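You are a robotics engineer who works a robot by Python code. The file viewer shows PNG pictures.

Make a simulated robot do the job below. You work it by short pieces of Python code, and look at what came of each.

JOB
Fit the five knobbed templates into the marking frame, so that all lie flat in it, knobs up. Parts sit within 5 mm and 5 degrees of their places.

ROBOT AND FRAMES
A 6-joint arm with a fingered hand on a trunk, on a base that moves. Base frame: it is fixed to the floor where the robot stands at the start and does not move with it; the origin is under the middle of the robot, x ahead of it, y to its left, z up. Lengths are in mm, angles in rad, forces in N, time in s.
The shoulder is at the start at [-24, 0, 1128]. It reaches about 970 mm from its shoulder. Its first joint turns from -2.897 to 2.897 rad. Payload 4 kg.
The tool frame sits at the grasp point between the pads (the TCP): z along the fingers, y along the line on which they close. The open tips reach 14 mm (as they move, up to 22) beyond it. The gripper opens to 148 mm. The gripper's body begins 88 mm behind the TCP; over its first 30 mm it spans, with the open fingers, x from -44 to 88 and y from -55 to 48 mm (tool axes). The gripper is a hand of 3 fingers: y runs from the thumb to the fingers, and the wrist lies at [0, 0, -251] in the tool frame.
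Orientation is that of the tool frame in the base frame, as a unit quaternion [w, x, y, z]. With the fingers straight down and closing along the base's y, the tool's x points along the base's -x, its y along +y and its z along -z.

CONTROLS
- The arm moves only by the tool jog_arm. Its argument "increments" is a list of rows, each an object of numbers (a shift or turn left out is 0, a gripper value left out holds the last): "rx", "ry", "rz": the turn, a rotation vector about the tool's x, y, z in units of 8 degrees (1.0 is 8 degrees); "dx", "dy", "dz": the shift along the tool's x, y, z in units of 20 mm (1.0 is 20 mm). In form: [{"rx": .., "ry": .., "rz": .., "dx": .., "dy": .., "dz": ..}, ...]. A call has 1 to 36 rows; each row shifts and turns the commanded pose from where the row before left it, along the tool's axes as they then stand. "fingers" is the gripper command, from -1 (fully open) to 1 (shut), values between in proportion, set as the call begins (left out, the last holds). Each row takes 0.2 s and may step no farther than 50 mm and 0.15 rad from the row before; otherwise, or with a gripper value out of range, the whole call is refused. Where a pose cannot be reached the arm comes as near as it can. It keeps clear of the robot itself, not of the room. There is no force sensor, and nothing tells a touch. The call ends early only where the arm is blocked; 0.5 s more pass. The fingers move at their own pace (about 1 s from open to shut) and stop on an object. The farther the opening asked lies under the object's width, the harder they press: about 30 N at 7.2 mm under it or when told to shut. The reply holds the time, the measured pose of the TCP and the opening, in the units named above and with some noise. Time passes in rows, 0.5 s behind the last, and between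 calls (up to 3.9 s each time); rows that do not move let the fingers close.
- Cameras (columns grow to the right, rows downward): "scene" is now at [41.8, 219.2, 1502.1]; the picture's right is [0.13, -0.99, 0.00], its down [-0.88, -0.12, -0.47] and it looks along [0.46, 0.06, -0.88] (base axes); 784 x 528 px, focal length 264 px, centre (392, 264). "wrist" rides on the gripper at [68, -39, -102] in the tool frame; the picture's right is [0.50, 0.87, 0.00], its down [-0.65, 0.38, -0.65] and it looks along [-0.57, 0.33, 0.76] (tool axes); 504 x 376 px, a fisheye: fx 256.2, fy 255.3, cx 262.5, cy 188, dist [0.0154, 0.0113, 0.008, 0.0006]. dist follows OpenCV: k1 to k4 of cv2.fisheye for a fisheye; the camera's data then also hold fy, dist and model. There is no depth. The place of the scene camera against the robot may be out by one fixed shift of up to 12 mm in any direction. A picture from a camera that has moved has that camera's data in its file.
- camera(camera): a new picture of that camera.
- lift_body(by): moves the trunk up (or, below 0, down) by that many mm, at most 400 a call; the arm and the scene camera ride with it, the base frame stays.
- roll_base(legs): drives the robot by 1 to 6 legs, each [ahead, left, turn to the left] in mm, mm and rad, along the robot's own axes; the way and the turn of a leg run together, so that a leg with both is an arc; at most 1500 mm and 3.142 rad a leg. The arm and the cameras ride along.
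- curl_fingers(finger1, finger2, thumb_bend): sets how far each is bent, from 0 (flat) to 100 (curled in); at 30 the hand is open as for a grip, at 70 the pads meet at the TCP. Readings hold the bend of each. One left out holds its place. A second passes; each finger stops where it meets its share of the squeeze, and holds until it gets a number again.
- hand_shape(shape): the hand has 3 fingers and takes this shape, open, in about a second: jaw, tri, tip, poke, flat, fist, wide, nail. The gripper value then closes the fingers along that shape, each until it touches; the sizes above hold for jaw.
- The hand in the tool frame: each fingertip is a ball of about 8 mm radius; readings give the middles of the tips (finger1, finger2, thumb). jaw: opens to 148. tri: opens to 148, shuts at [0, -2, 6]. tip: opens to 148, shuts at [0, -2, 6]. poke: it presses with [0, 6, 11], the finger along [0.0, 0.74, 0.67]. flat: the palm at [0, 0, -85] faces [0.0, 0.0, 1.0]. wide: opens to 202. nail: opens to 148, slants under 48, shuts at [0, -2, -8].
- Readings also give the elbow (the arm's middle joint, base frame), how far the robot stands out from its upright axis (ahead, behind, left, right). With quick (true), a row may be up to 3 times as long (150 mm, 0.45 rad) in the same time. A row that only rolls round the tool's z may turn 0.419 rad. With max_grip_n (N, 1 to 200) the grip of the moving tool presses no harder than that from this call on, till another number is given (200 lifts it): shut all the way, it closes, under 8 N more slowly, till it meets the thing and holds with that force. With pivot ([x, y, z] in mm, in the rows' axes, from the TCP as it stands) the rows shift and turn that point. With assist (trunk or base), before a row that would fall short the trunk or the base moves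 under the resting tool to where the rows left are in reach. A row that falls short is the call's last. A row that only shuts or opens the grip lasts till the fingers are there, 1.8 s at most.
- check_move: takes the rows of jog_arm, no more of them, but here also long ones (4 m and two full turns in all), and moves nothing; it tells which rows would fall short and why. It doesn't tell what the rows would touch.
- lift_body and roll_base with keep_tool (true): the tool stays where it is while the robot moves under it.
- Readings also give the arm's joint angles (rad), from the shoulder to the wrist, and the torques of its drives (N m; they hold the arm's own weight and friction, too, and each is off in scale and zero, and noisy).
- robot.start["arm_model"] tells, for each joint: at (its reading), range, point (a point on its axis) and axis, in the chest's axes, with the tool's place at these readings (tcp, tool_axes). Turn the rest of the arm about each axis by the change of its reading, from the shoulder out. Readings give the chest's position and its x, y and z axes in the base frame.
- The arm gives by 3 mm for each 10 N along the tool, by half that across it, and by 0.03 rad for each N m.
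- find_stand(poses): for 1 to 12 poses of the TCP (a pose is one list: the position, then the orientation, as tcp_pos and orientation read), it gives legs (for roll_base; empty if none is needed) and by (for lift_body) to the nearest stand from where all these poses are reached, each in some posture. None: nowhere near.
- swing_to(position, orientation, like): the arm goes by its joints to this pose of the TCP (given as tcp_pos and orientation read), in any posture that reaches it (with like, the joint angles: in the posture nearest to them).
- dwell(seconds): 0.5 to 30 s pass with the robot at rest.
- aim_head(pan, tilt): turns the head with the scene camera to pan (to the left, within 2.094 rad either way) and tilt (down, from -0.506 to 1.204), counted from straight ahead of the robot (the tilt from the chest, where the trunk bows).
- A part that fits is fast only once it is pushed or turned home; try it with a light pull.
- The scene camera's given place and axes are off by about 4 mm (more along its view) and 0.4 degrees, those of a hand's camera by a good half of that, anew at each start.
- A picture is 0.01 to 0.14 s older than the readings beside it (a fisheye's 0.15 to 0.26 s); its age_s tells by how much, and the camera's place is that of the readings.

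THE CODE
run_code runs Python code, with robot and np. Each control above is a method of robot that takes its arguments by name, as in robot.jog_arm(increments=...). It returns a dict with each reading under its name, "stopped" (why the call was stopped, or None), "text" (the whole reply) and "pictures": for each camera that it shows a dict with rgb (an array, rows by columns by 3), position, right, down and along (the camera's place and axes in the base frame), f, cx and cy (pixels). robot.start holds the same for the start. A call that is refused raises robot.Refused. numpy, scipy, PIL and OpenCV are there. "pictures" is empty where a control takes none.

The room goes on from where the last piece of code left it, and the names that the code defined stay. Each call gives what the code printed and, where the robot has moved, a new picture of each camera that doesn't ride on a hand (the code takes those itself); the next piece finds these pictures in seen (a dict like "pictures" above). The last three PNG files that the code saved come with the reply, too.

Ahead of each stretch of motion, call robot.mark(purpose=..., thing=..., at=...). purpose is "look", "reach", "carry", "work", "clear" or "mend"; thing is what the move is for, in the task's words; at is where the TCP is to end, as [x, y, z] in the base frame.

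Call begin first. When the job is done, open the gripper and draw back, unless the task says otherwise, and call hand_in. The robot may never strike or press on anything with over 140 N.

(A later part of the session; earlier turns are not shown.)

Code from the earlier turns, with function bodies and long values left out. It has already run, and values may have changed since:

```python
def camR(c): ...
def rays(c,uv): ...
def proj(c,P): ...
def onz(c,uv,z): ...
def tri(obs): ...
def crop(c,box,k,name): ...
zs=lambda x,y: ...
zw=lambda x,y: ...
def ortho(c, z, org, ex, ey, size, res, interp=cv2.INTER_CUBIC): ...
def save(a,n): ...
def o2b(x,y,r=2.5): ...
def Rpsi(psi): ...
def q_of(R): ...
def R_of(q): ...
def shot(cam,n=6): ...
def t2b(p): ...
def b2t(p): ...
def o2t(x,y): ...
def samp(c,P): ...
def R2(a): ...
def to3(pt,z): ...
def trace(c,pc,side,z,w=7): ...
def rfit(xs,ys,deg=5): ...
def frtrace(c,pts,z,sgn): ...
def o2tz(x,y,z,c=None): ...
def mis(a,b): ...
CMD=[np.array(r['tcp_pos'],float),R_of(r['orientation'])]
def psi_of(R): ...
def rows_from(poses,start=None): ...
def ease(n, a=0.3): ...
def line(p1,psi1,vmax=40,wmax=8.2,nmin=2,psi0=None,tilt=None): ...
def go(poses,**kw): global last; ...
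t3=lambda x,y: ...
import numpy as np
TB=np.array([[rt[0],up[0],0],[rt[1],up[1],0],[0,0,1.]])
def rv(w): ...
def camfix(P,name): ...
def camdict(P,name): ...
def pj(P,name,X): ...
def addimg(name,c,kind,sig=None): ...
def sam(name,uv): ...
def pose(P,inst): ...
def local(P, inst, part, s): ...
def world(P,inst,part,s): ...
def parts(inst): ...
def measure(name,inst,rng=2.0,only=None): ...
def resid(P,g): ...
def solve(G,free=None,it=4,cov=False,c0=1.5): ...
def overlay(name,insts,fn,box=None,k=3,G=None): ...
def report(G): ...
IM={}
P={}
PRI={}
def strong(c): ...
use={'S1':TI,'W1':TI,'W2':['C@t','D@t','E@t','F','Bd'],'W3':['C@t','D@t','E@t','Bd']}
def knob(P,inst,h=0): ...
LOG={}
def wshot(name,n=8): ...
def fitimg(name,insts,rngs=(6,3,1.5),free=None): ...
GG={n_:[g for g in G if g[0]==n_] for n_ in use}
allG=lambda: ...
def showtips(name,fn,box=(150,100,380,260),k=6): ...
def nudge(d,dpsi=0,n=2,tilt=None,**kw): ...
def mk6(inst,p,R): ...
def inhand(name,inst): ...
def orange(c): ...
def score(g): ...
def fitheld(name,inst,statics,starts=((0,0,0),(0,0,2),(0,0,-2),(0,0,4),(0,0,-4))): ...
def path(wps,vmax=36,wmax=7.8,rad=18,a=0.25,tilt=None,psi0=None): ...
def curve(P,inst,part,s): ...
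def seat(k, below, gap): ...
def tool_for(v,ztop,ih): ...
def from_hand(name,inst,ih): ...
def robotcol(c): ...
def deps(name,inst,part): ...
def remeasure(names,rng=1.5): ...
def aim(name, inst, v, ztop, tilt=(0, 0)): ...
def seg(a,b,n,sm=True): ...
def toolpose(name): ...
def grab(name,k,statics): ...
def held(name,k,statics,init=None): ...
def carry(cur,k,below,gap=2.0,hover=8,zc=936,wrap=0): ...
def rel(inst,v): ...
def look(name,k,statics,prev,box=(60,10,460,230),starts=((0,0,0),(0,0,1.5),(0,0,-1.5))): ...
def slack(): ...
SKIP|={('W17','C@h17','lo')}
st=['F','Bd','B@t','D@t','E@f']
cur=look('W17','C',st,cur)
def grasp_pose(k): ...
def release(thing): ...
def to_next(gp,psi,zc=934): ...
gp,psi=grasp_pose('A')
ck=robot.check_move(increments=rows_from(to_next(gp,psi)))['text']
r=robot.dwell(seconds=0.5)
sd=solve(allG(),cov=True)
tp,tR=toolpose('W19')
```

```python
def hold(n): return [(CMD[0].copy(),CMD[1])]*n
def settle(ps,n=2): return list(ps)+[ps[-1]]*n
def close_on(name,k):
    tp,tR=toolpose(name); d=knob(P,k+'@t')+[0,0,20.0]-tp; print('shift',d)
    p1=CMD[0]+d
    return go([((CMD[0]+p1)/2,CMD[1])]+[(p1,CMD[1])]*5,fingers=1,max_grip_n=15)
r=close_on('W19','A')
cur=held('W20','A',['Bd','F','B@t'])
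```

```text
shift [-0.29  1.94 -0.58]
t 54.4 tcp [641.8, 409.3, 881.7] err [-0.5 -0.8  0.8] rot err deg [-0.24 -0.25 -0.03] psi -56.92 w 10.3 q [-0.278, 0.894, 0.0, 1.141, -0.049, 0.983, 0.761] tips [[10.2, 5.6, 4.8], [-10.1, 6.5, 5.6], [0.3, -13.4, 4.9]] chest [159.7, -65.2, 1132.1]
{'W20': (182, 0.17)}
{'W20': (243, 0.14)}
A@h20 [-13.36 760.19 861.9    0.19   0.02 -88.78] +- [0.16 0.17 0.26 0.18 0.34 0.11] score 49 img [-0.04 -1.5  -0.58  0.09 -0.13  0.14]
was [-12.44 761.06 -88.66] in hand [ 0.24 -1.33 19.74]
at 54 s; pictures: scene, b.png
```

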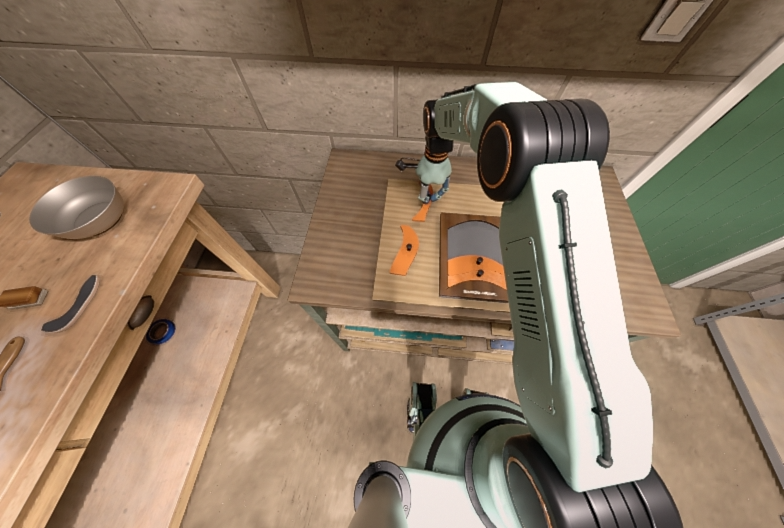

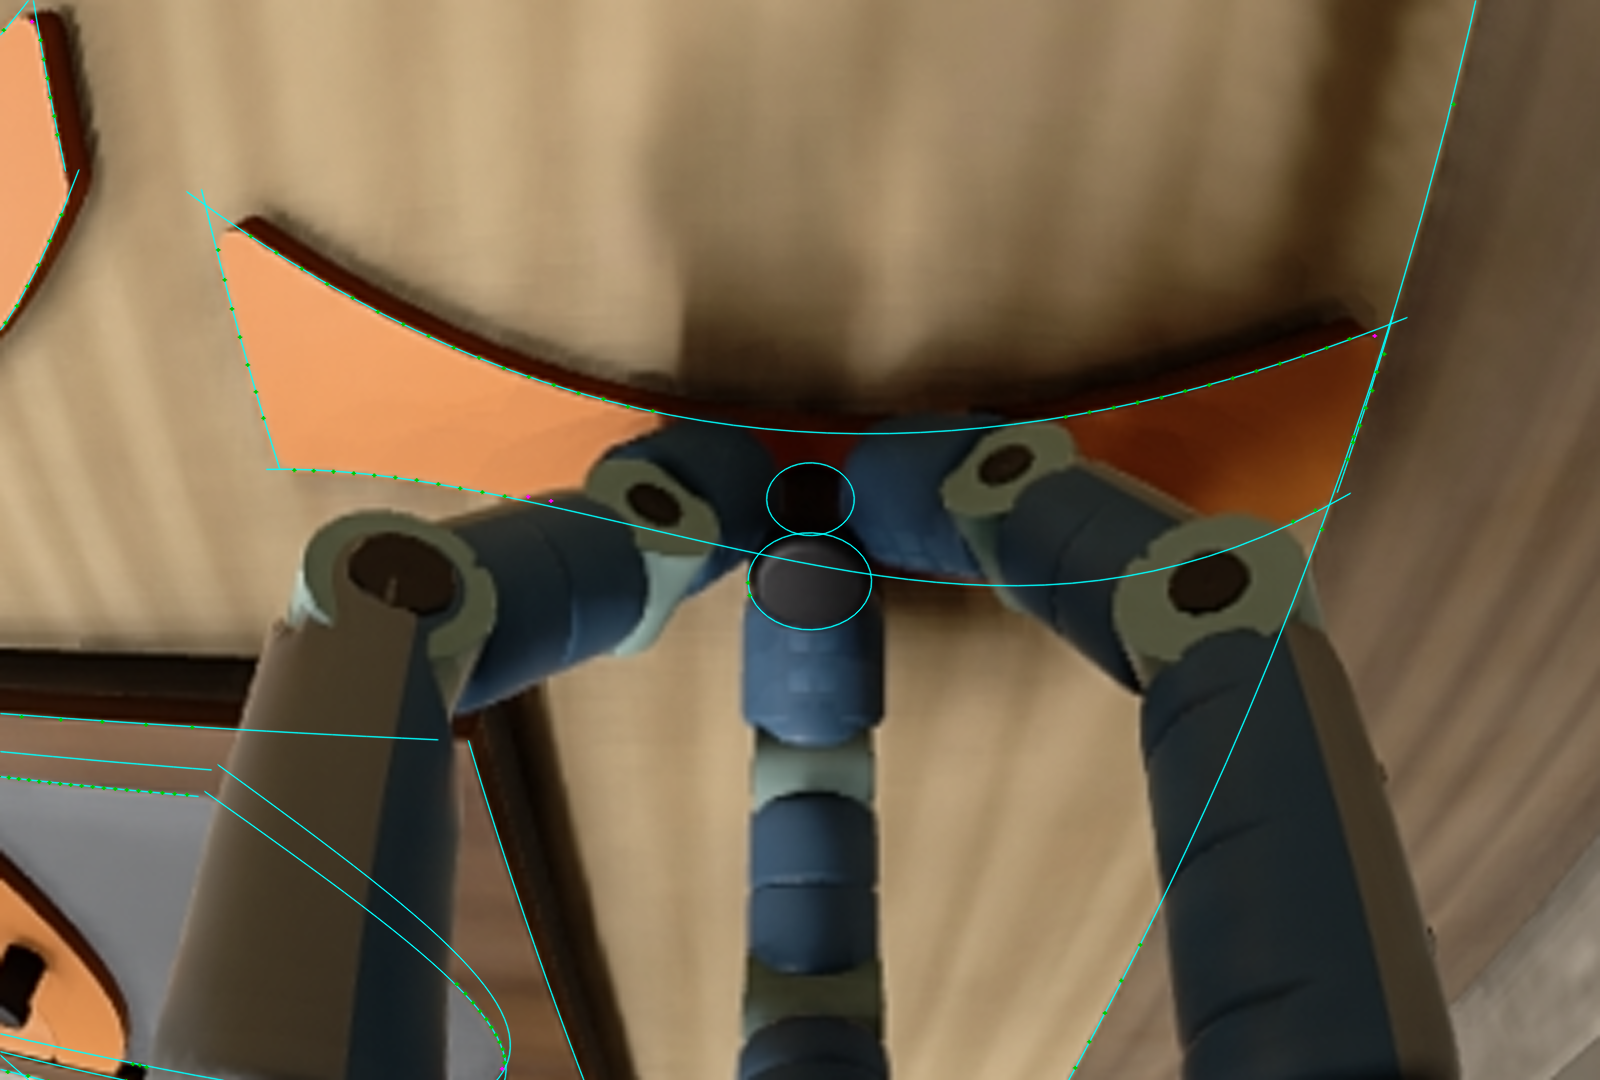

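```python
ps,pt=carry(cur,'A',('C@f','hi'),gap=1.5,hover=6,zc=938)
ck=robot.check_move(increments=rows_from(ps))['text']; print(len(ps),ck)
if ck.startswith('every row'):
    robot.mark(purpose='carry',thing='third template into the marking frame, behind the second',at=[float(pt[0]),float(pt[1]),892])
    r=go(settle(ps))
    st=['F','Bd','B@t','D@t']
    cur=look('W21','A',st,cur)
    SKIP|={('C@f','lo'),('W21','E@f','hi')}
    g=fitimg('W21',['C@f'],(3,1.5),free=lambda k:k=='pose:C@f'); GG['W21']+=g; use['W21']+=['C@f']
    sd=solve(allG(),cov=True)
    print('C in frame',P['pose:C@f']-seat('C',('E@f','hi'),0)[0],'slack',slack(),'tool-cmd',toolpose('W21')[0]-CMD[0])
    rel(cur[1],seat('A',('C@f','hi'),0)[0])
    overlay('W21',use['W21'],'b.png',(30,0,490,260),4,GG['W21'])
```

```text
seat [125.26 582.48  -0.17] 0.11025923739136054 tool [562.22 198.88 906.33] 31.539802776019915 tilt [-0.01 -0.2 ]
18 every row is in reach
fingertips at the last pose, as now bent (base frame): [[551.0, 203.0, 902.0], [571.0, 204.0, 901.0], [562.0, 185.0, 902.0]]
t 58.5 tcp [562.1, 197.5, 906.6] err [-0.1 -1.4  0.3] rot err deg [-0.11 -0.13 -0.16] psi 31.38 w 12.0 q [-0.07, 0.422, 0.0, 2.011, -0.024, 0.574, -0.99] tips [[10.2, 5.6, 4.8], [-8.1, 5.0, 5.2], [-0.5, -12.1, 5.4]] chest [159.7, -65.3, 1132.1]
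{'W21': (314, 0.07)}
{'W21': (315, 0.07)}
{'W21': (375, 0.07)}
A@h21 [126.66 580.37 889.61   0.16  -1.57  -0.44] +- [0.14 0.12 0.17 0.29 0.14 0.09] score 51 img [ 1.13 -1.26  0.28  0.07 -0.09  0.1 ]
in hand [ 0.19 -1.93 17.37] [ 1.23 -0.9  -0.11]
{'W21': (74, 0.1)}
C in frame [ 0.81  0.43 -0.35] slack 4.629217516063193 tool-cmd [-0.93 -1.76  0.73]
vs seat: dx 1.47 dy -0.20 dyaw -0.86 | top above seated 16.37 | tilt [ 0.24 -1.54]
at 59 s; pictures: scene, b.png
```

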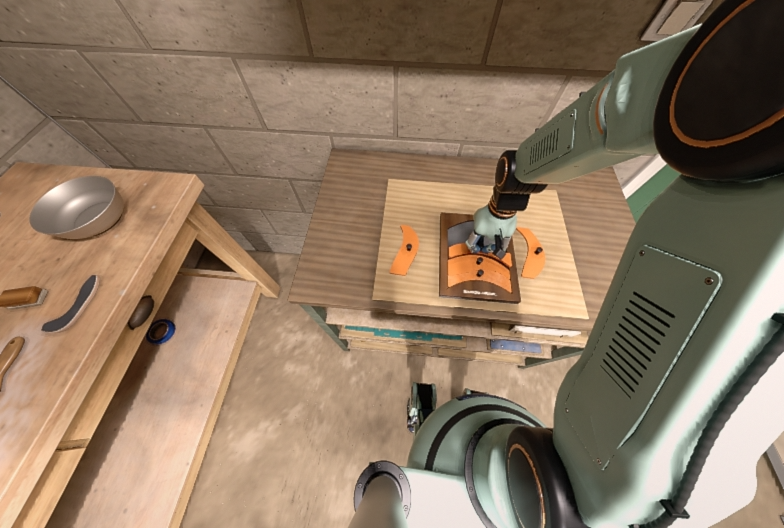

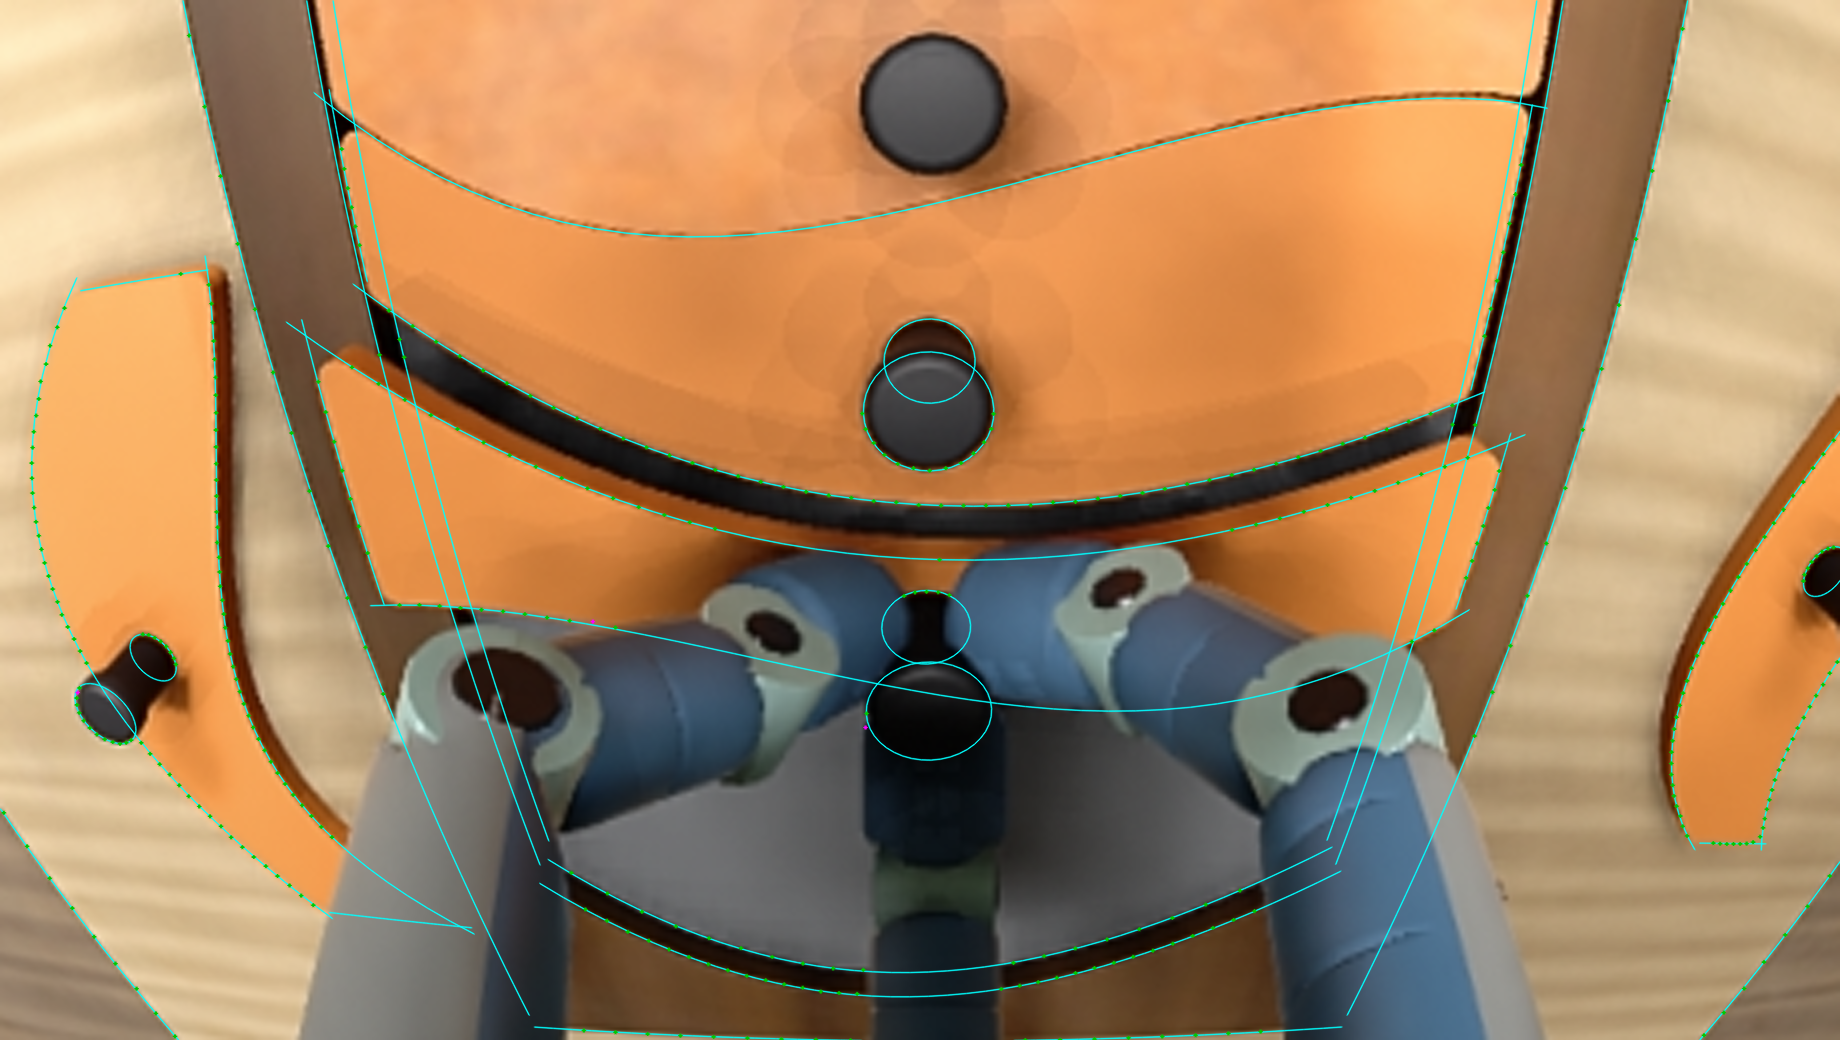

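```python
v=seat('A',('C@f','hi'),1.2)[0]; print(v)
tg=aim(*cur,v,P['zf'][1]+P['t'][0]+1.2); print(tg[0]-CMD[0])
r=go(settle(seg(CMD,tg,3)))
st=['F','Bd','B@t','D@t','C@f']
cur=look('W22','A',st,cur); rel(cur[1],seat('A',('C@f','hi'),0)[0])
```

```text
[125.45 581.88   0.22]
[ 0.71  1.63 -7.81]
t 59.6 tcp [561.7, 199.7, 900.0] err [-1.2 -0.8  1.5] rot err deg [-0.04 -0.33 -0.23] psi 32.18 w 12.0 q [-0.061, 0.443, 0.0, 2.007, 0.024, 0.559, -1.056] tips [[10.2, 5.6, 4.8], [-8.1, 5.0, 5.2], [-0.5, -12.1, 5.4]] chest [159.7, -65.2, 1132.1]
{'W22': (391, 0.07)}
{'W22': (391, 0.07)}
{'W22': (454, 0.07)}
A@h22 [125.41 581.92 881.04  -0.22   0.1   -0.  ] +- [0.12 0.09 0.17 0.3  0.15 0.09] score 53 img [ 0.2  -0.65  0.01  0.   -0.03  0.  ]
in hand [-0.07 -2.12 17.71] [-0.06  0.36  0.31]
vs seat: dx -0.05 dy 1.24 dyaw -0.23 | top above seated 7.87 | tilt [-0.22  0.1 ]
at 60 s; pictures: scene, b.png
```

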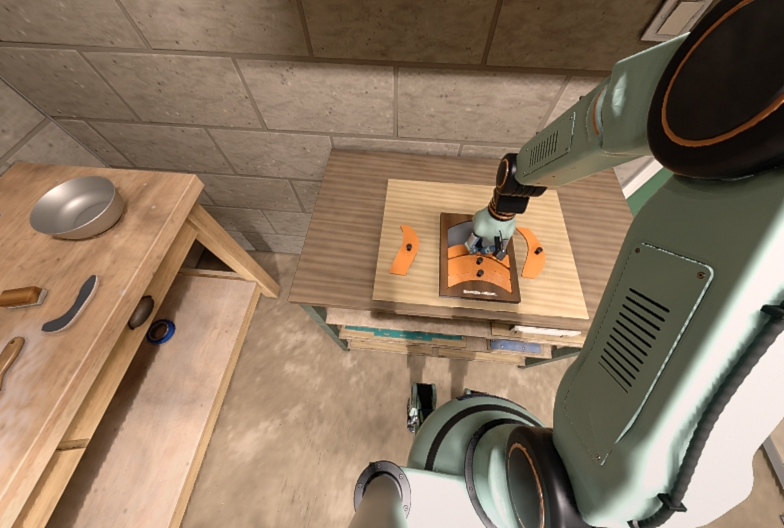

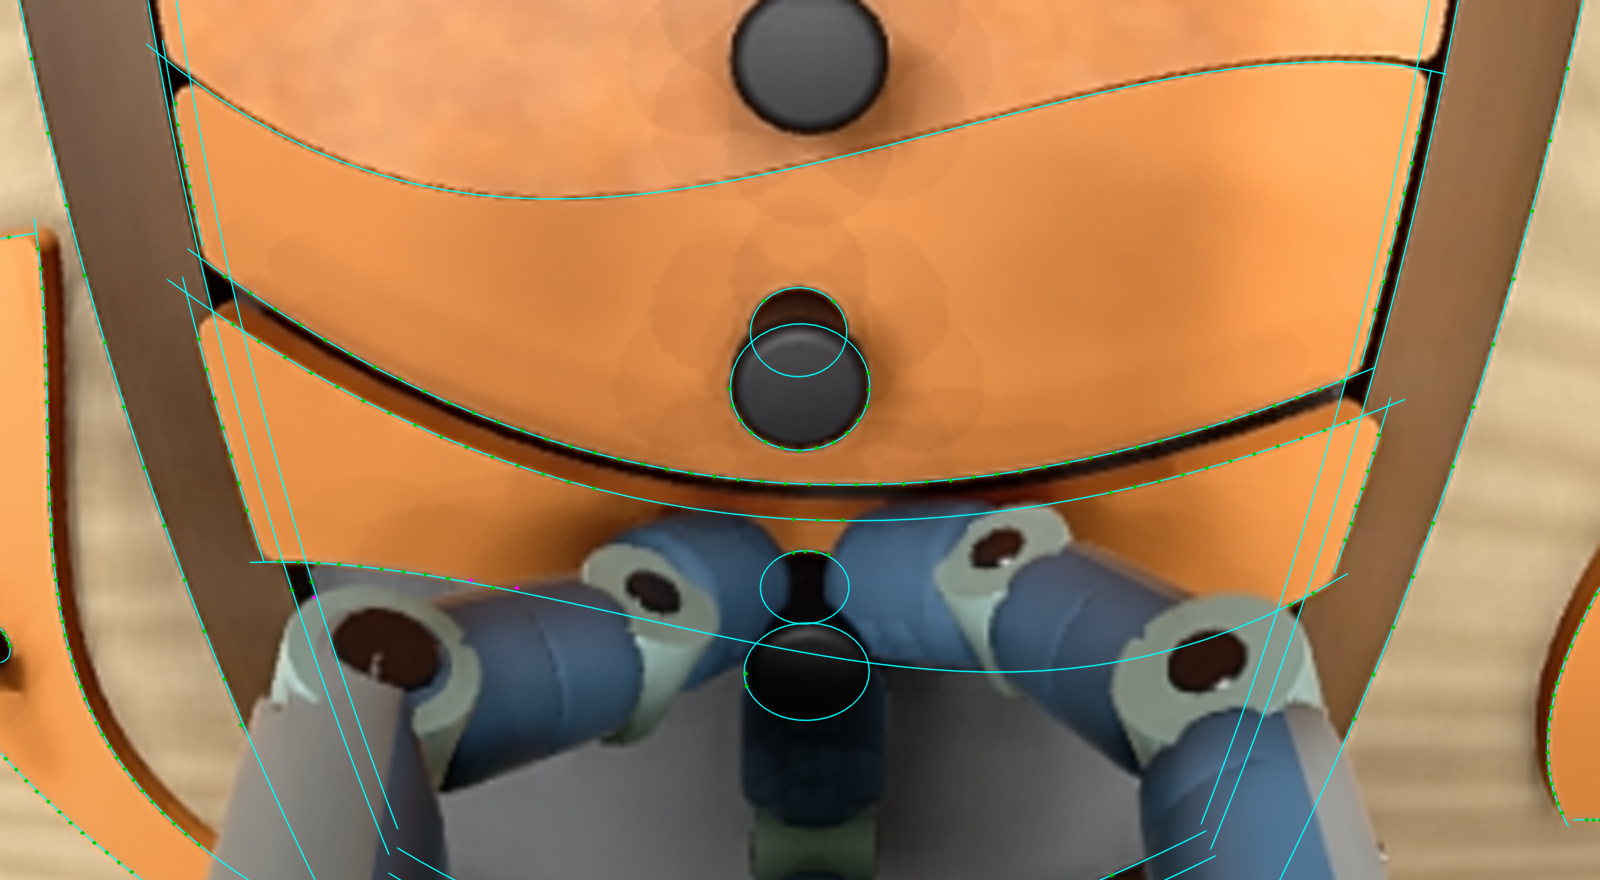

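```python
def insert(cur,k,below,g1,g2,zend=0.5):
    a=aim(*cur,seat(k,below,g1)[0],P['zf'][2]+3.5); b=aim(*cur,seat(k,below,g2)[0],P['zf'][2]+zend)
    print(a[0]-CMD[0],b[0]-CMD[0])
    return go(settle(seg(CMD,a,2,False)+seg(a,b,2,False)))
r=insert(cur,'A',('C@f','hi'),1.2,0.5)
SKIP|={('W23','A@h23','lo'),('W23','C@f','hi')}
cur=look('W23','A',st,cur); rel(cur[1],seat('A',('C@f','hi'),0)[0])
```

```text
[-0.09 -0.07 -4.37] [-0.69 -0.44 -7.37]
t 60.9 tcp [560.4, 199.2, 893.4] err [-1.8 -0.9  2.3] rot err deg [-0.07 -0.09 -0.46] psi 32.18 w 12.0 q [-0.059, 0.456, 0.0, 2.012, 0.024, 0.543, -1.058] tips [[10.2, 5.6, 4.8], [-8.1, 5.0, 5.2], [-0.5, -12.1, 5.4]] chest [159.7, -65.3, 1132.1]
{'W23': (352, 0.08)}
{'W23': (352, 0.08)}
{'W23': (385, 0.08)}
A@h23 [124.93 581.02 874.23   0.38  -0.49  -0.12] +- [0.31 0.25 0.36 0.82 0.48 0.33] score 27 img [-0.53 -0.16  0.24  0.16 -0.1   0.13]
in hand [-0.02 -1.88 17.68] [ 0.23 -0.8   0.11]
vs seat: dx -0.53 dy 0.34 dyaw -0.35 | top above seated 1.06 | tilt [ 0.38 -0.49]
at 61 s; pictures: scene, b.png
```

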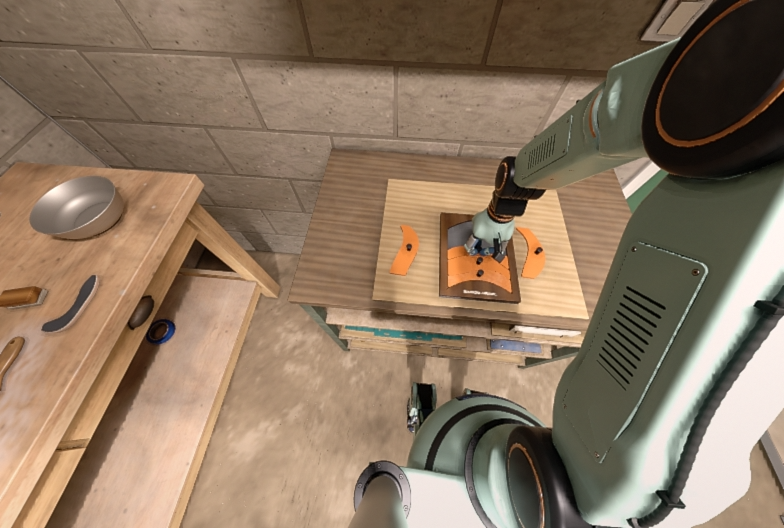

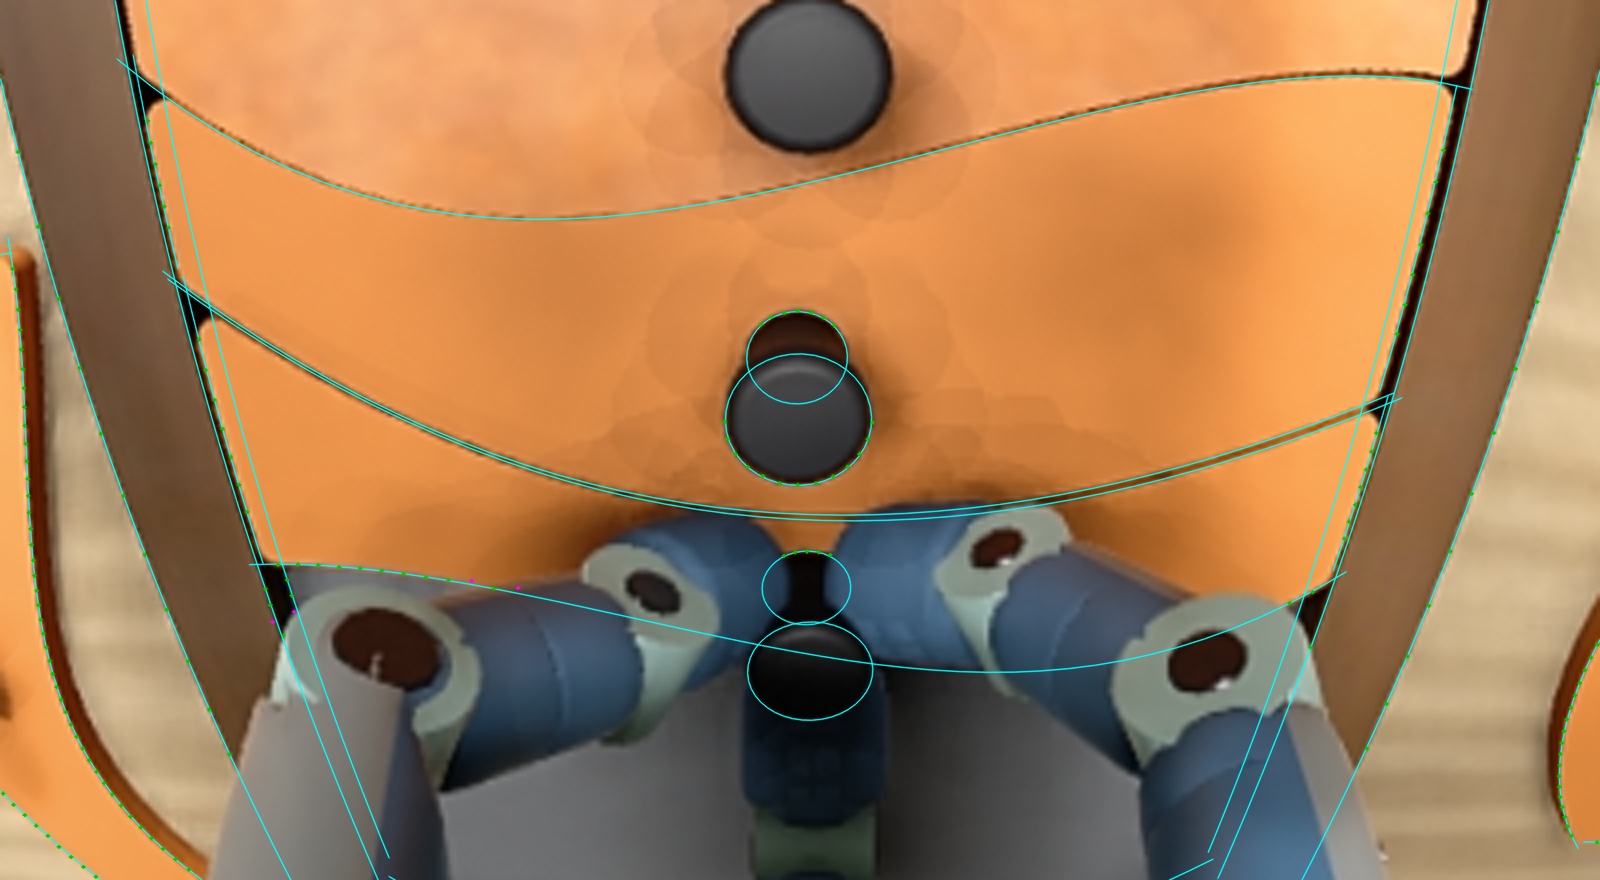

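```python
P['pose:A@f']=P['pose:A@h23'][[0,1,5]].copy()
OFF=np.array([-0.6,-1.6,0.8])
gp,psi=grasp_pose('B'); gp=gp-OFF; print(gp,psi)
ck=robot.check_move(increments=rows_from(to_next(gp,psi)))['text']; print(ck)
if ck.startswith('every row'):
    r=release('third template')
    robot.mark(purpose='reach',thing='fourth template (front left), by its knob',at=[float(x) for x in gp])
    r=go(settle(to_next(gp,psi)))
    wshot('W24'); use['W24']=['B@t','Bd','F']
    GG['W24']=fitimg('W24',use['W24'])
    sd=solve(allG(),cov=True); remeasure(['W24']); sd=solve(allG(),cov=True)
    tp,tR=toolpose('W24'); print(tp-CMD[0],'knob in tool',tR.inv().apply(knob(P,'B@t')-tp),P['pose:B@t'],sd['pose:B@t'])
    overlay('W24',use['W24'],'b.png',None,3,GG['W24'])
```

```text
[461.89 354.57 880.63] -61.99430800666407
every row is in reach
fingertips at the last pose, as now bent (base frame): [[466.0, 364.0, 876.0], [467.0, 345.0, 876.0], [449.0, 355.0, 876.0]]
t 62.9 tcp [561.5, 198.0, 895.7] err [-0.7 -2.1  1.1] rot err deg [-0.07 -0.09 -0.46] psi 32.18 w 39.3 q [-0.058, 0.45, 0.0, 2.012, 0.026, 0.55, -1.059] tips [[23.2, 12.4, 6.2], [-23.0, 12.6, 5.3], [-0.4, -27.2, 4.5]] chest [159.7, -65.3, 1132.1]
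t 67.1 tcp [460.2, 353.8, 880.7] err [-1.7 -0.8  0.1] rot err deg [-0.08  0.08  0.05] psi -61.94 w 39.3 q [-0.463, 0.559, 0.0, 1.874, -0.103, 0.595, 1.094] tips [[23.2, 12.4, 6.2], [-23.0, 12.6, 5.3], [-0.4, -27.2, 4.5]] chest [159.6, -65.3, 1132.1]
{'W24': (202, 0.12)}
[-0.67 -1.93 -0.01] knob in tool [ 0.47 -0.32 19.13] [-60.25 577.52 -93.46] [0.34 0.39 0.45]
at 67 s; pictures: scene, b.png
```

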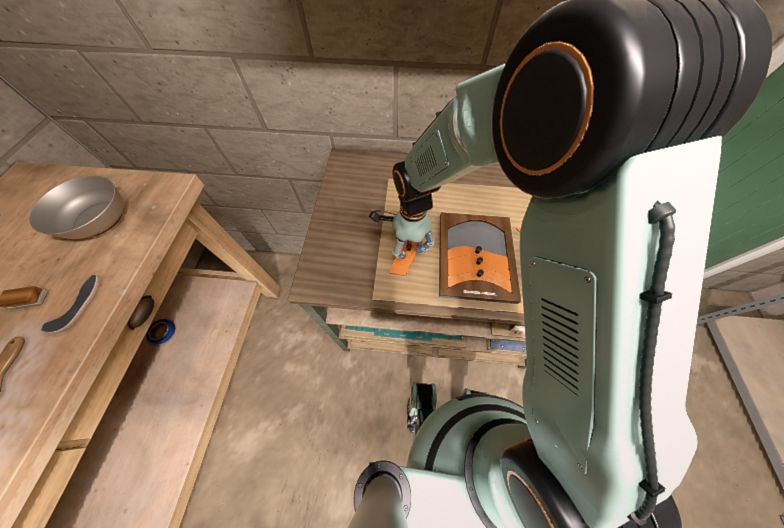

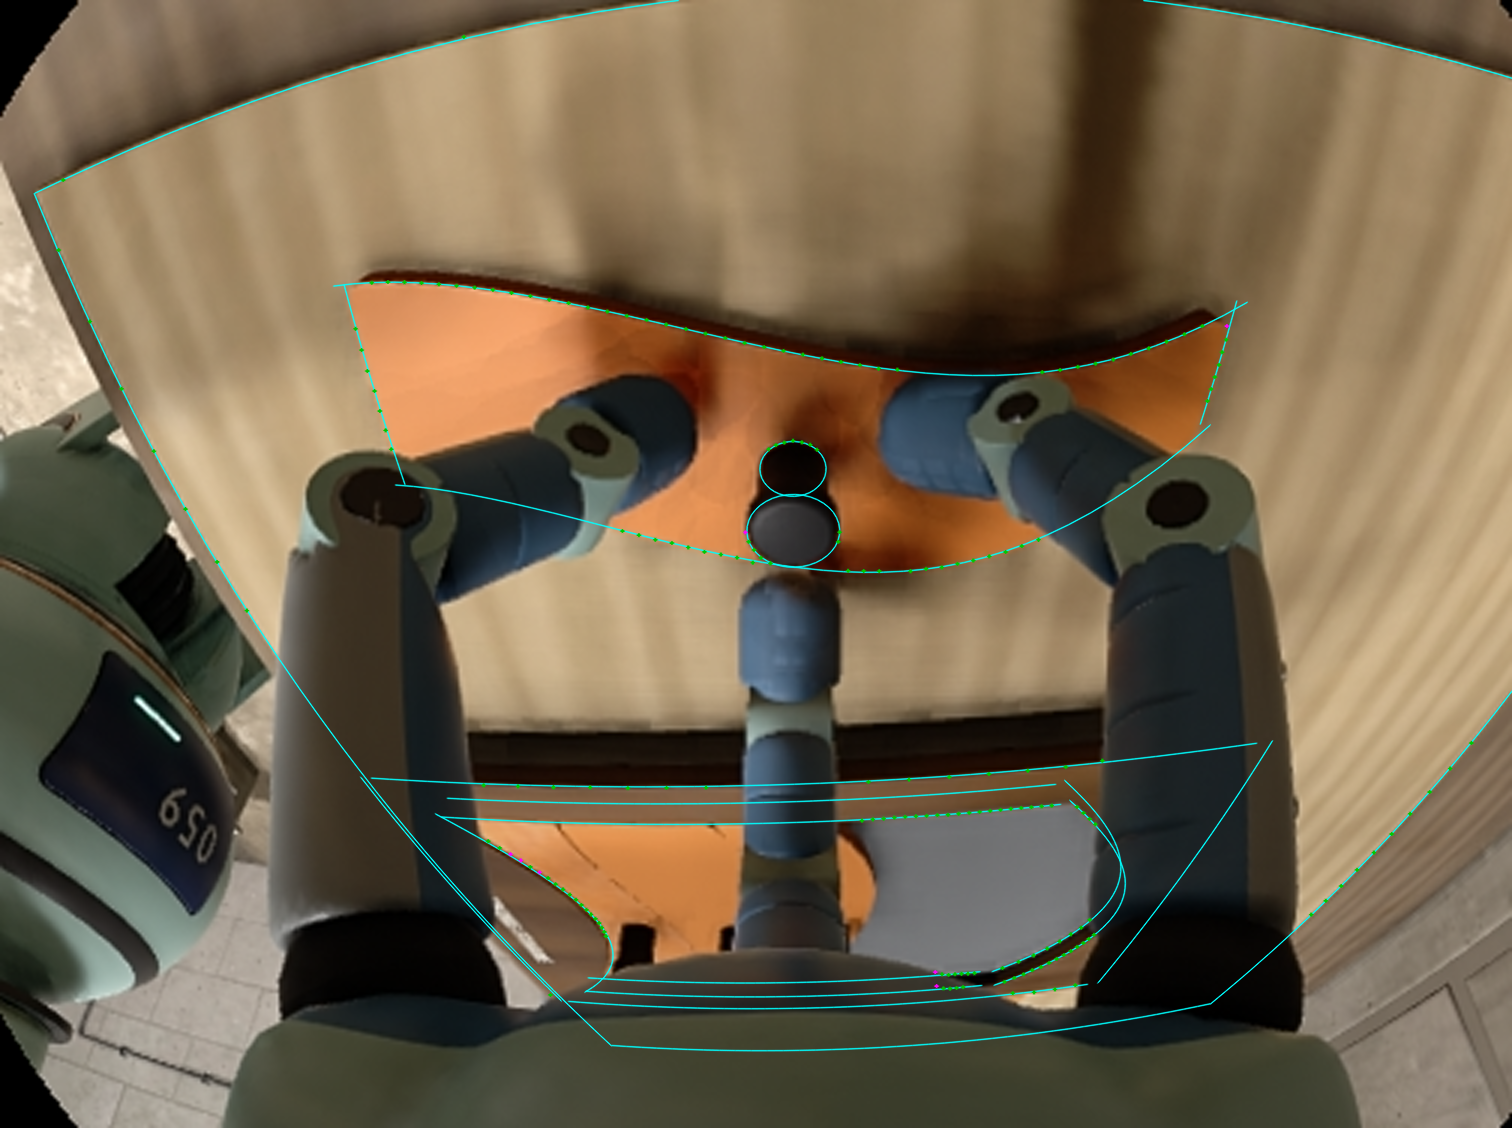

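```python
r=close_on('W24','B')
cur=held('W25','B',['Bd','F'])
```

```text
shift [-0.31  0.48  0.87]
t 69.9 tcp [460.6, 353.8, 881.1] err [-1.  -1.2 -0.4] rot err deg [-0.08  0.08  0.05] psi -61.94 w 10.1 q [-0.461, 0.559, 0.0, 1.874, -0.103, 0.595, 1.093] tips [[9.9, 5.7, 4.8], [-9.5, 6.6, 4.1], [-0.2, -11.6, 5.3]] chest [159.7, -65.3, 1132.1]
{'W25': (103, 0.18)}
{'W25': (165, 0.12)}
B@h25 [-60.67 575.91 863.     0.21  -0.08 -94.63] +- [0.26 0.34 0.24 0.2  0.19 0.12] score 53 img [ 0.46 -0.72  1.64 -0.01 -0.05  0.14]
was [-60.25 577.52 -93.46] in hand [ 0.13 -1.41 17.9 ]
at 70 s; pictures: scene, b.png
```

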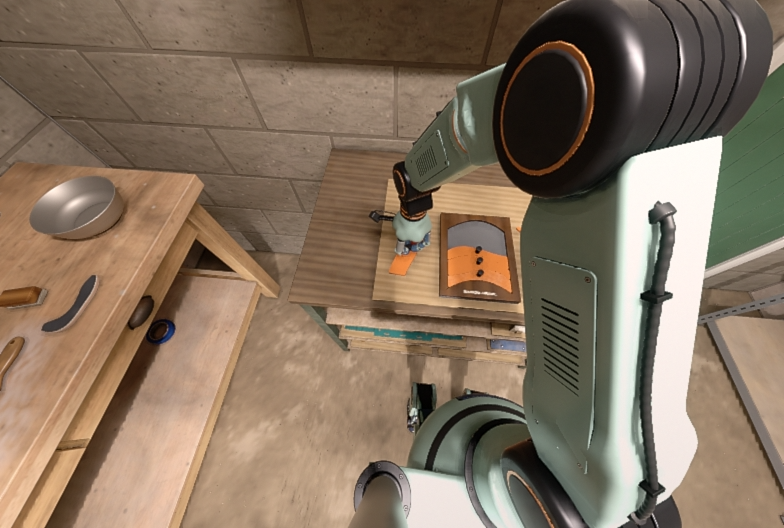

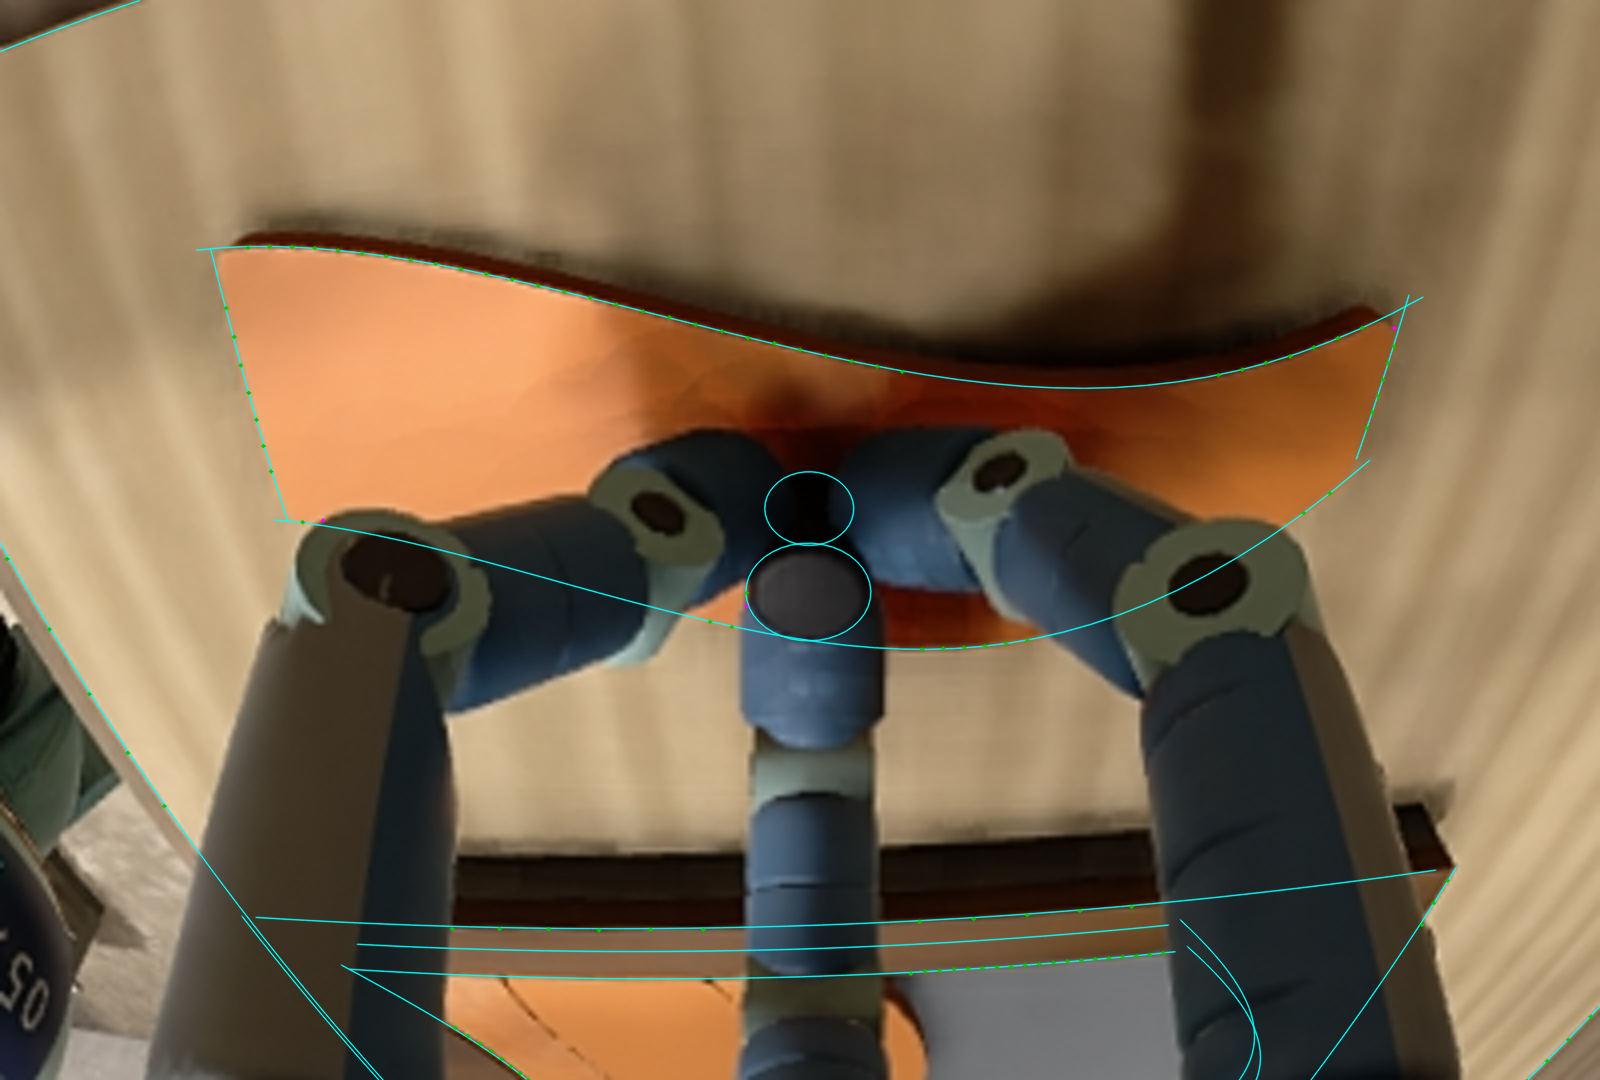

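```python
ps,pt=carry(cur,'B',('A@f','hi'),gap=3.5,hover=6,zc=942)
ps=[(p_-OFF*min(1,i/8),R_) for i,(p_,R_) in enumerate(ps)]
for p_,R_ in ps[-6:]: print(p_,round(psi_of(R_),1))
ck=robot.check_move(increments=rows_from(ps))['text']; print(len(ps),ck)
if ck.startswith('every row'):
    robot.mark(purpose='carry',thing='fourth template into the marking frame, behind the third',at=[float(pt[0]),float(pt[1]),892])
    r=go(settle(ps))
    st=['F','Bd','D@t']
    cur=look('W26','B',st,cur)
    SKIP|={('A@f','lo')}
    g=fitimg('W26',['A@f'],(3,1.5),free=lambda k:k=='pose:A@f'); GG['W26']+=g; use['W26']+=['A@f']
    sd=solve(allG(),cov=True)
    print('A in frame',P['pose:A@f']-seat('A',('C@f','hi'),0)[0],'slack',slack(),'tool-cmd',toolpose('W26')[0]-CMD[0])
    rel(cur[1],seat('B',('A@f','hi'),0)[0])
    overlay('W26',use['W26'],'b.png',(30,0,490,260),4,GG['W26'])
```

```text
seat [125.19 619.8    0.12] 0.06635429812267818 tool [593.96 218.57 904.44] 32.607835335899374 tilt [-0.18  0.04]
[570.19 245.29 941.2 ] 15.2
[580.72 234.43 941.2 ] 22.7
[591.17 223.66 938.68] 30.2
[594.56 220.17 920.72] 32.6
[594.56 220.17 908.1 ] 32.6
[594.56 220.17 903.64] 32.6
19 every row is in reach
fingertips at the last pose, as now bent (base frame): [[583.0, 225.0, 899.0], [602.0, 226.0, 899.0], [594.0, 208.0, 899.0]]
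t 74.2 tcp [593.2, 216.7, 903.5] err [-1.4 -3.5 -0.1] rot err deg [-0.14 -0.25 -0.2 ] psi 32.41 w 10.1 q [-0.07, 0.499, 0.0, 1.873, -0.023, 0.639, -1.011] tips [[9.9, 5.7, 4.8], [-9.5, 6.6, 4.1], [-0.2, -11.6, 5.3]] chest [159.7, -65.3, 1132.1]
{'W26': (239, 0.06)}
{'W26': (239, 0.06)}
{'W26': (315, 0.06)}
B@h26 [124.84 618.81 885.17   0.08   0.04  -0.36] +- [0.17 0.16 0.14 0.21 0.18 0.1 ] score 61 img [ 0.68 -1.61  0.55  0.08 -0.02  0.17]
in hand [ 0.16 -1.31 17.79] [-0.06  0.04  0.13]
{'W26': (64, 0.07)}
A in frame [-0.21  0.19 -0.23] slack 4.503605701344242 tool-cmd [-1.56 -1.94 -0.56]
vs seat: dx -0.26 dy 2.78 dyaw -0.57 | top above seated 11.92 | tilt [0.11 0.04]
at 74 s; pictures: scene, b.png
```

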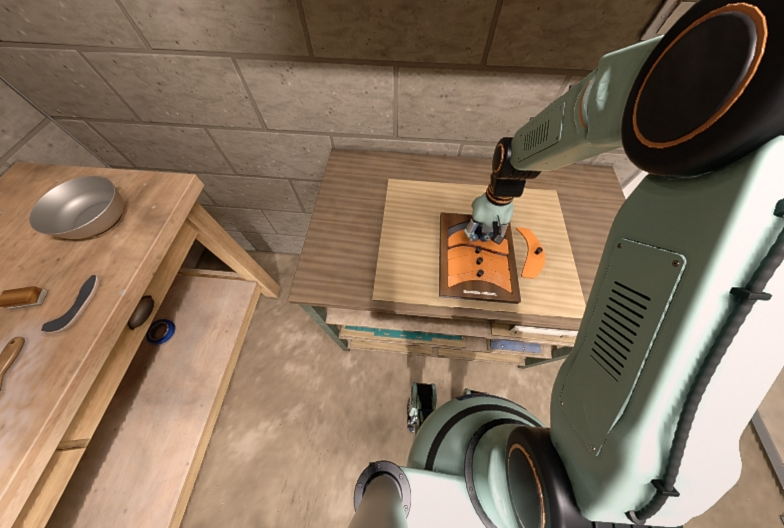

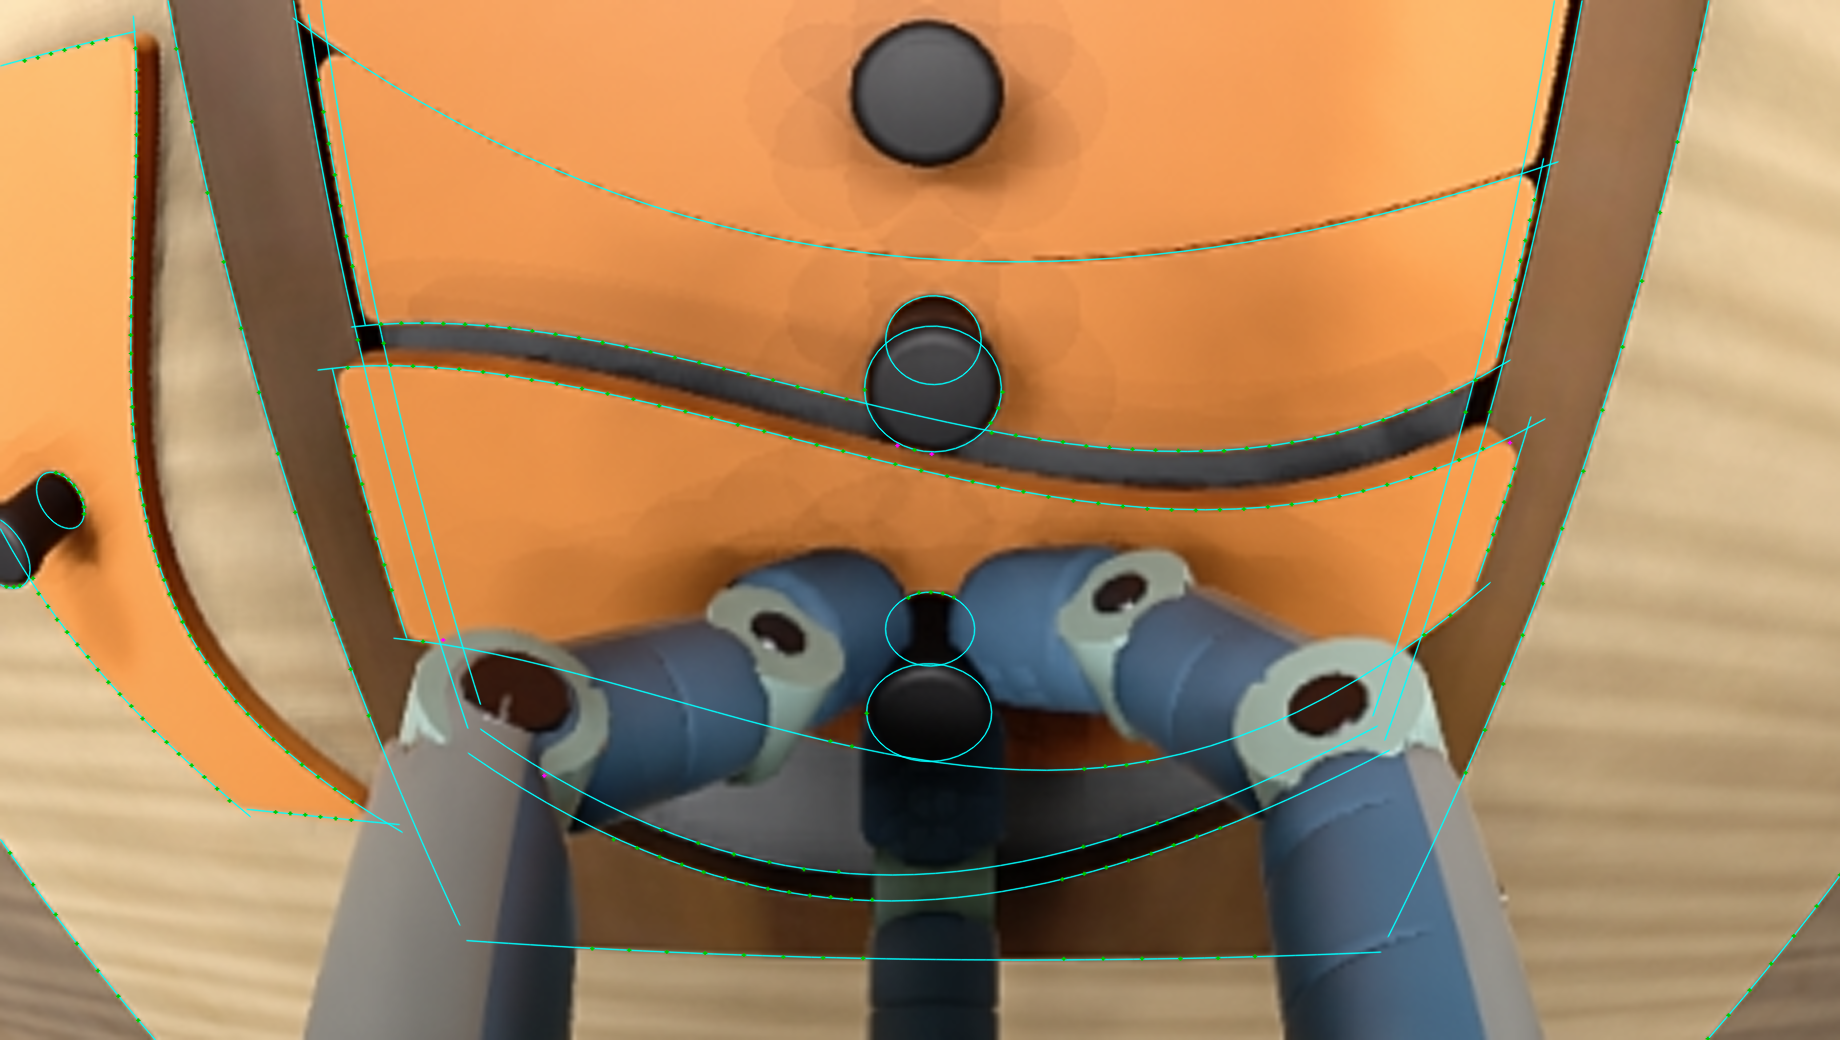

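```python
def insert2(cur,k,below,g0,g1,g2,zend=0.5):
    a0=aim(*cur,seat(k,below,g0)[0],P['zf'][1]+P['t'][0]+1.5)
    a=aim(*cur,seat(k,below,g1)[0],P['zf'][2]+3.5); b=aim(*cur,seat(k,below,g2)[0],P['zf'][2]+zend)
    print(a0[0]-CMD[0],a[0]-CMD[0],b[0]-CMD[0])
    return go(settle(seg(CMD,a0,2,False)+seg(a0,a,2,False)+seg(a,b,2,False)))
r=insert2(cur,'B',('A@f','hi'),1.6,1.5,0.8)
SKIP|={('W27','B@h27','lo'),('W27','A@f','hi')}
st=['F','Bd','D@t','A@f']
cur=look('W27','B',st,cur); rel(cur[1],seat('B',('A@f','hi'),0)[0])
crop(IM['W27'],(60,10,460,230),4,'a.png')
```

```text
[-0.86 -0.8  -3.13] [-0.95 -0.85 -8.43] [ -1.55  -1.22 -11.43]
t 75.9 tcp [592.0, 218.4, 892.4] err [-1.  -0.6  0.2] rot err deg [-0.05 -0.32 -0.32] psi 32.86 w 10.2 q [-0.07, 0.52, 0.0, 1.876, -0.023, 0.614, -1.018] tips [[9.9, 5.7, 4.8], [-9.5, 6.6, 4.1], [-0.2, -11.6, 5.3]] chest [159.7, -65.3, 1132.1]
{'W27': (258, 0.07)}
{'W27': (258, 0.07)}
{'W27': (290, 0.07)}
B@h27 [125.2  618.7  874.05   0.91   0.02   0.58] +- [0.14 0.2  0.21 0.4  0.24 0.35] score 26 img [ 0.04 -0.65  0.31  0.18 -0.08  0.06]
in hand [ 0.1  -1.34 18.13] [-0.34 -0.66 -0.74]
vs seat: dx 0.06 dy 2.67 dyaw 0.61 | top above seated 0.85 | tilt [0.91 0.02]
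at 76 s; pictures: scene, b.png, a.png
```

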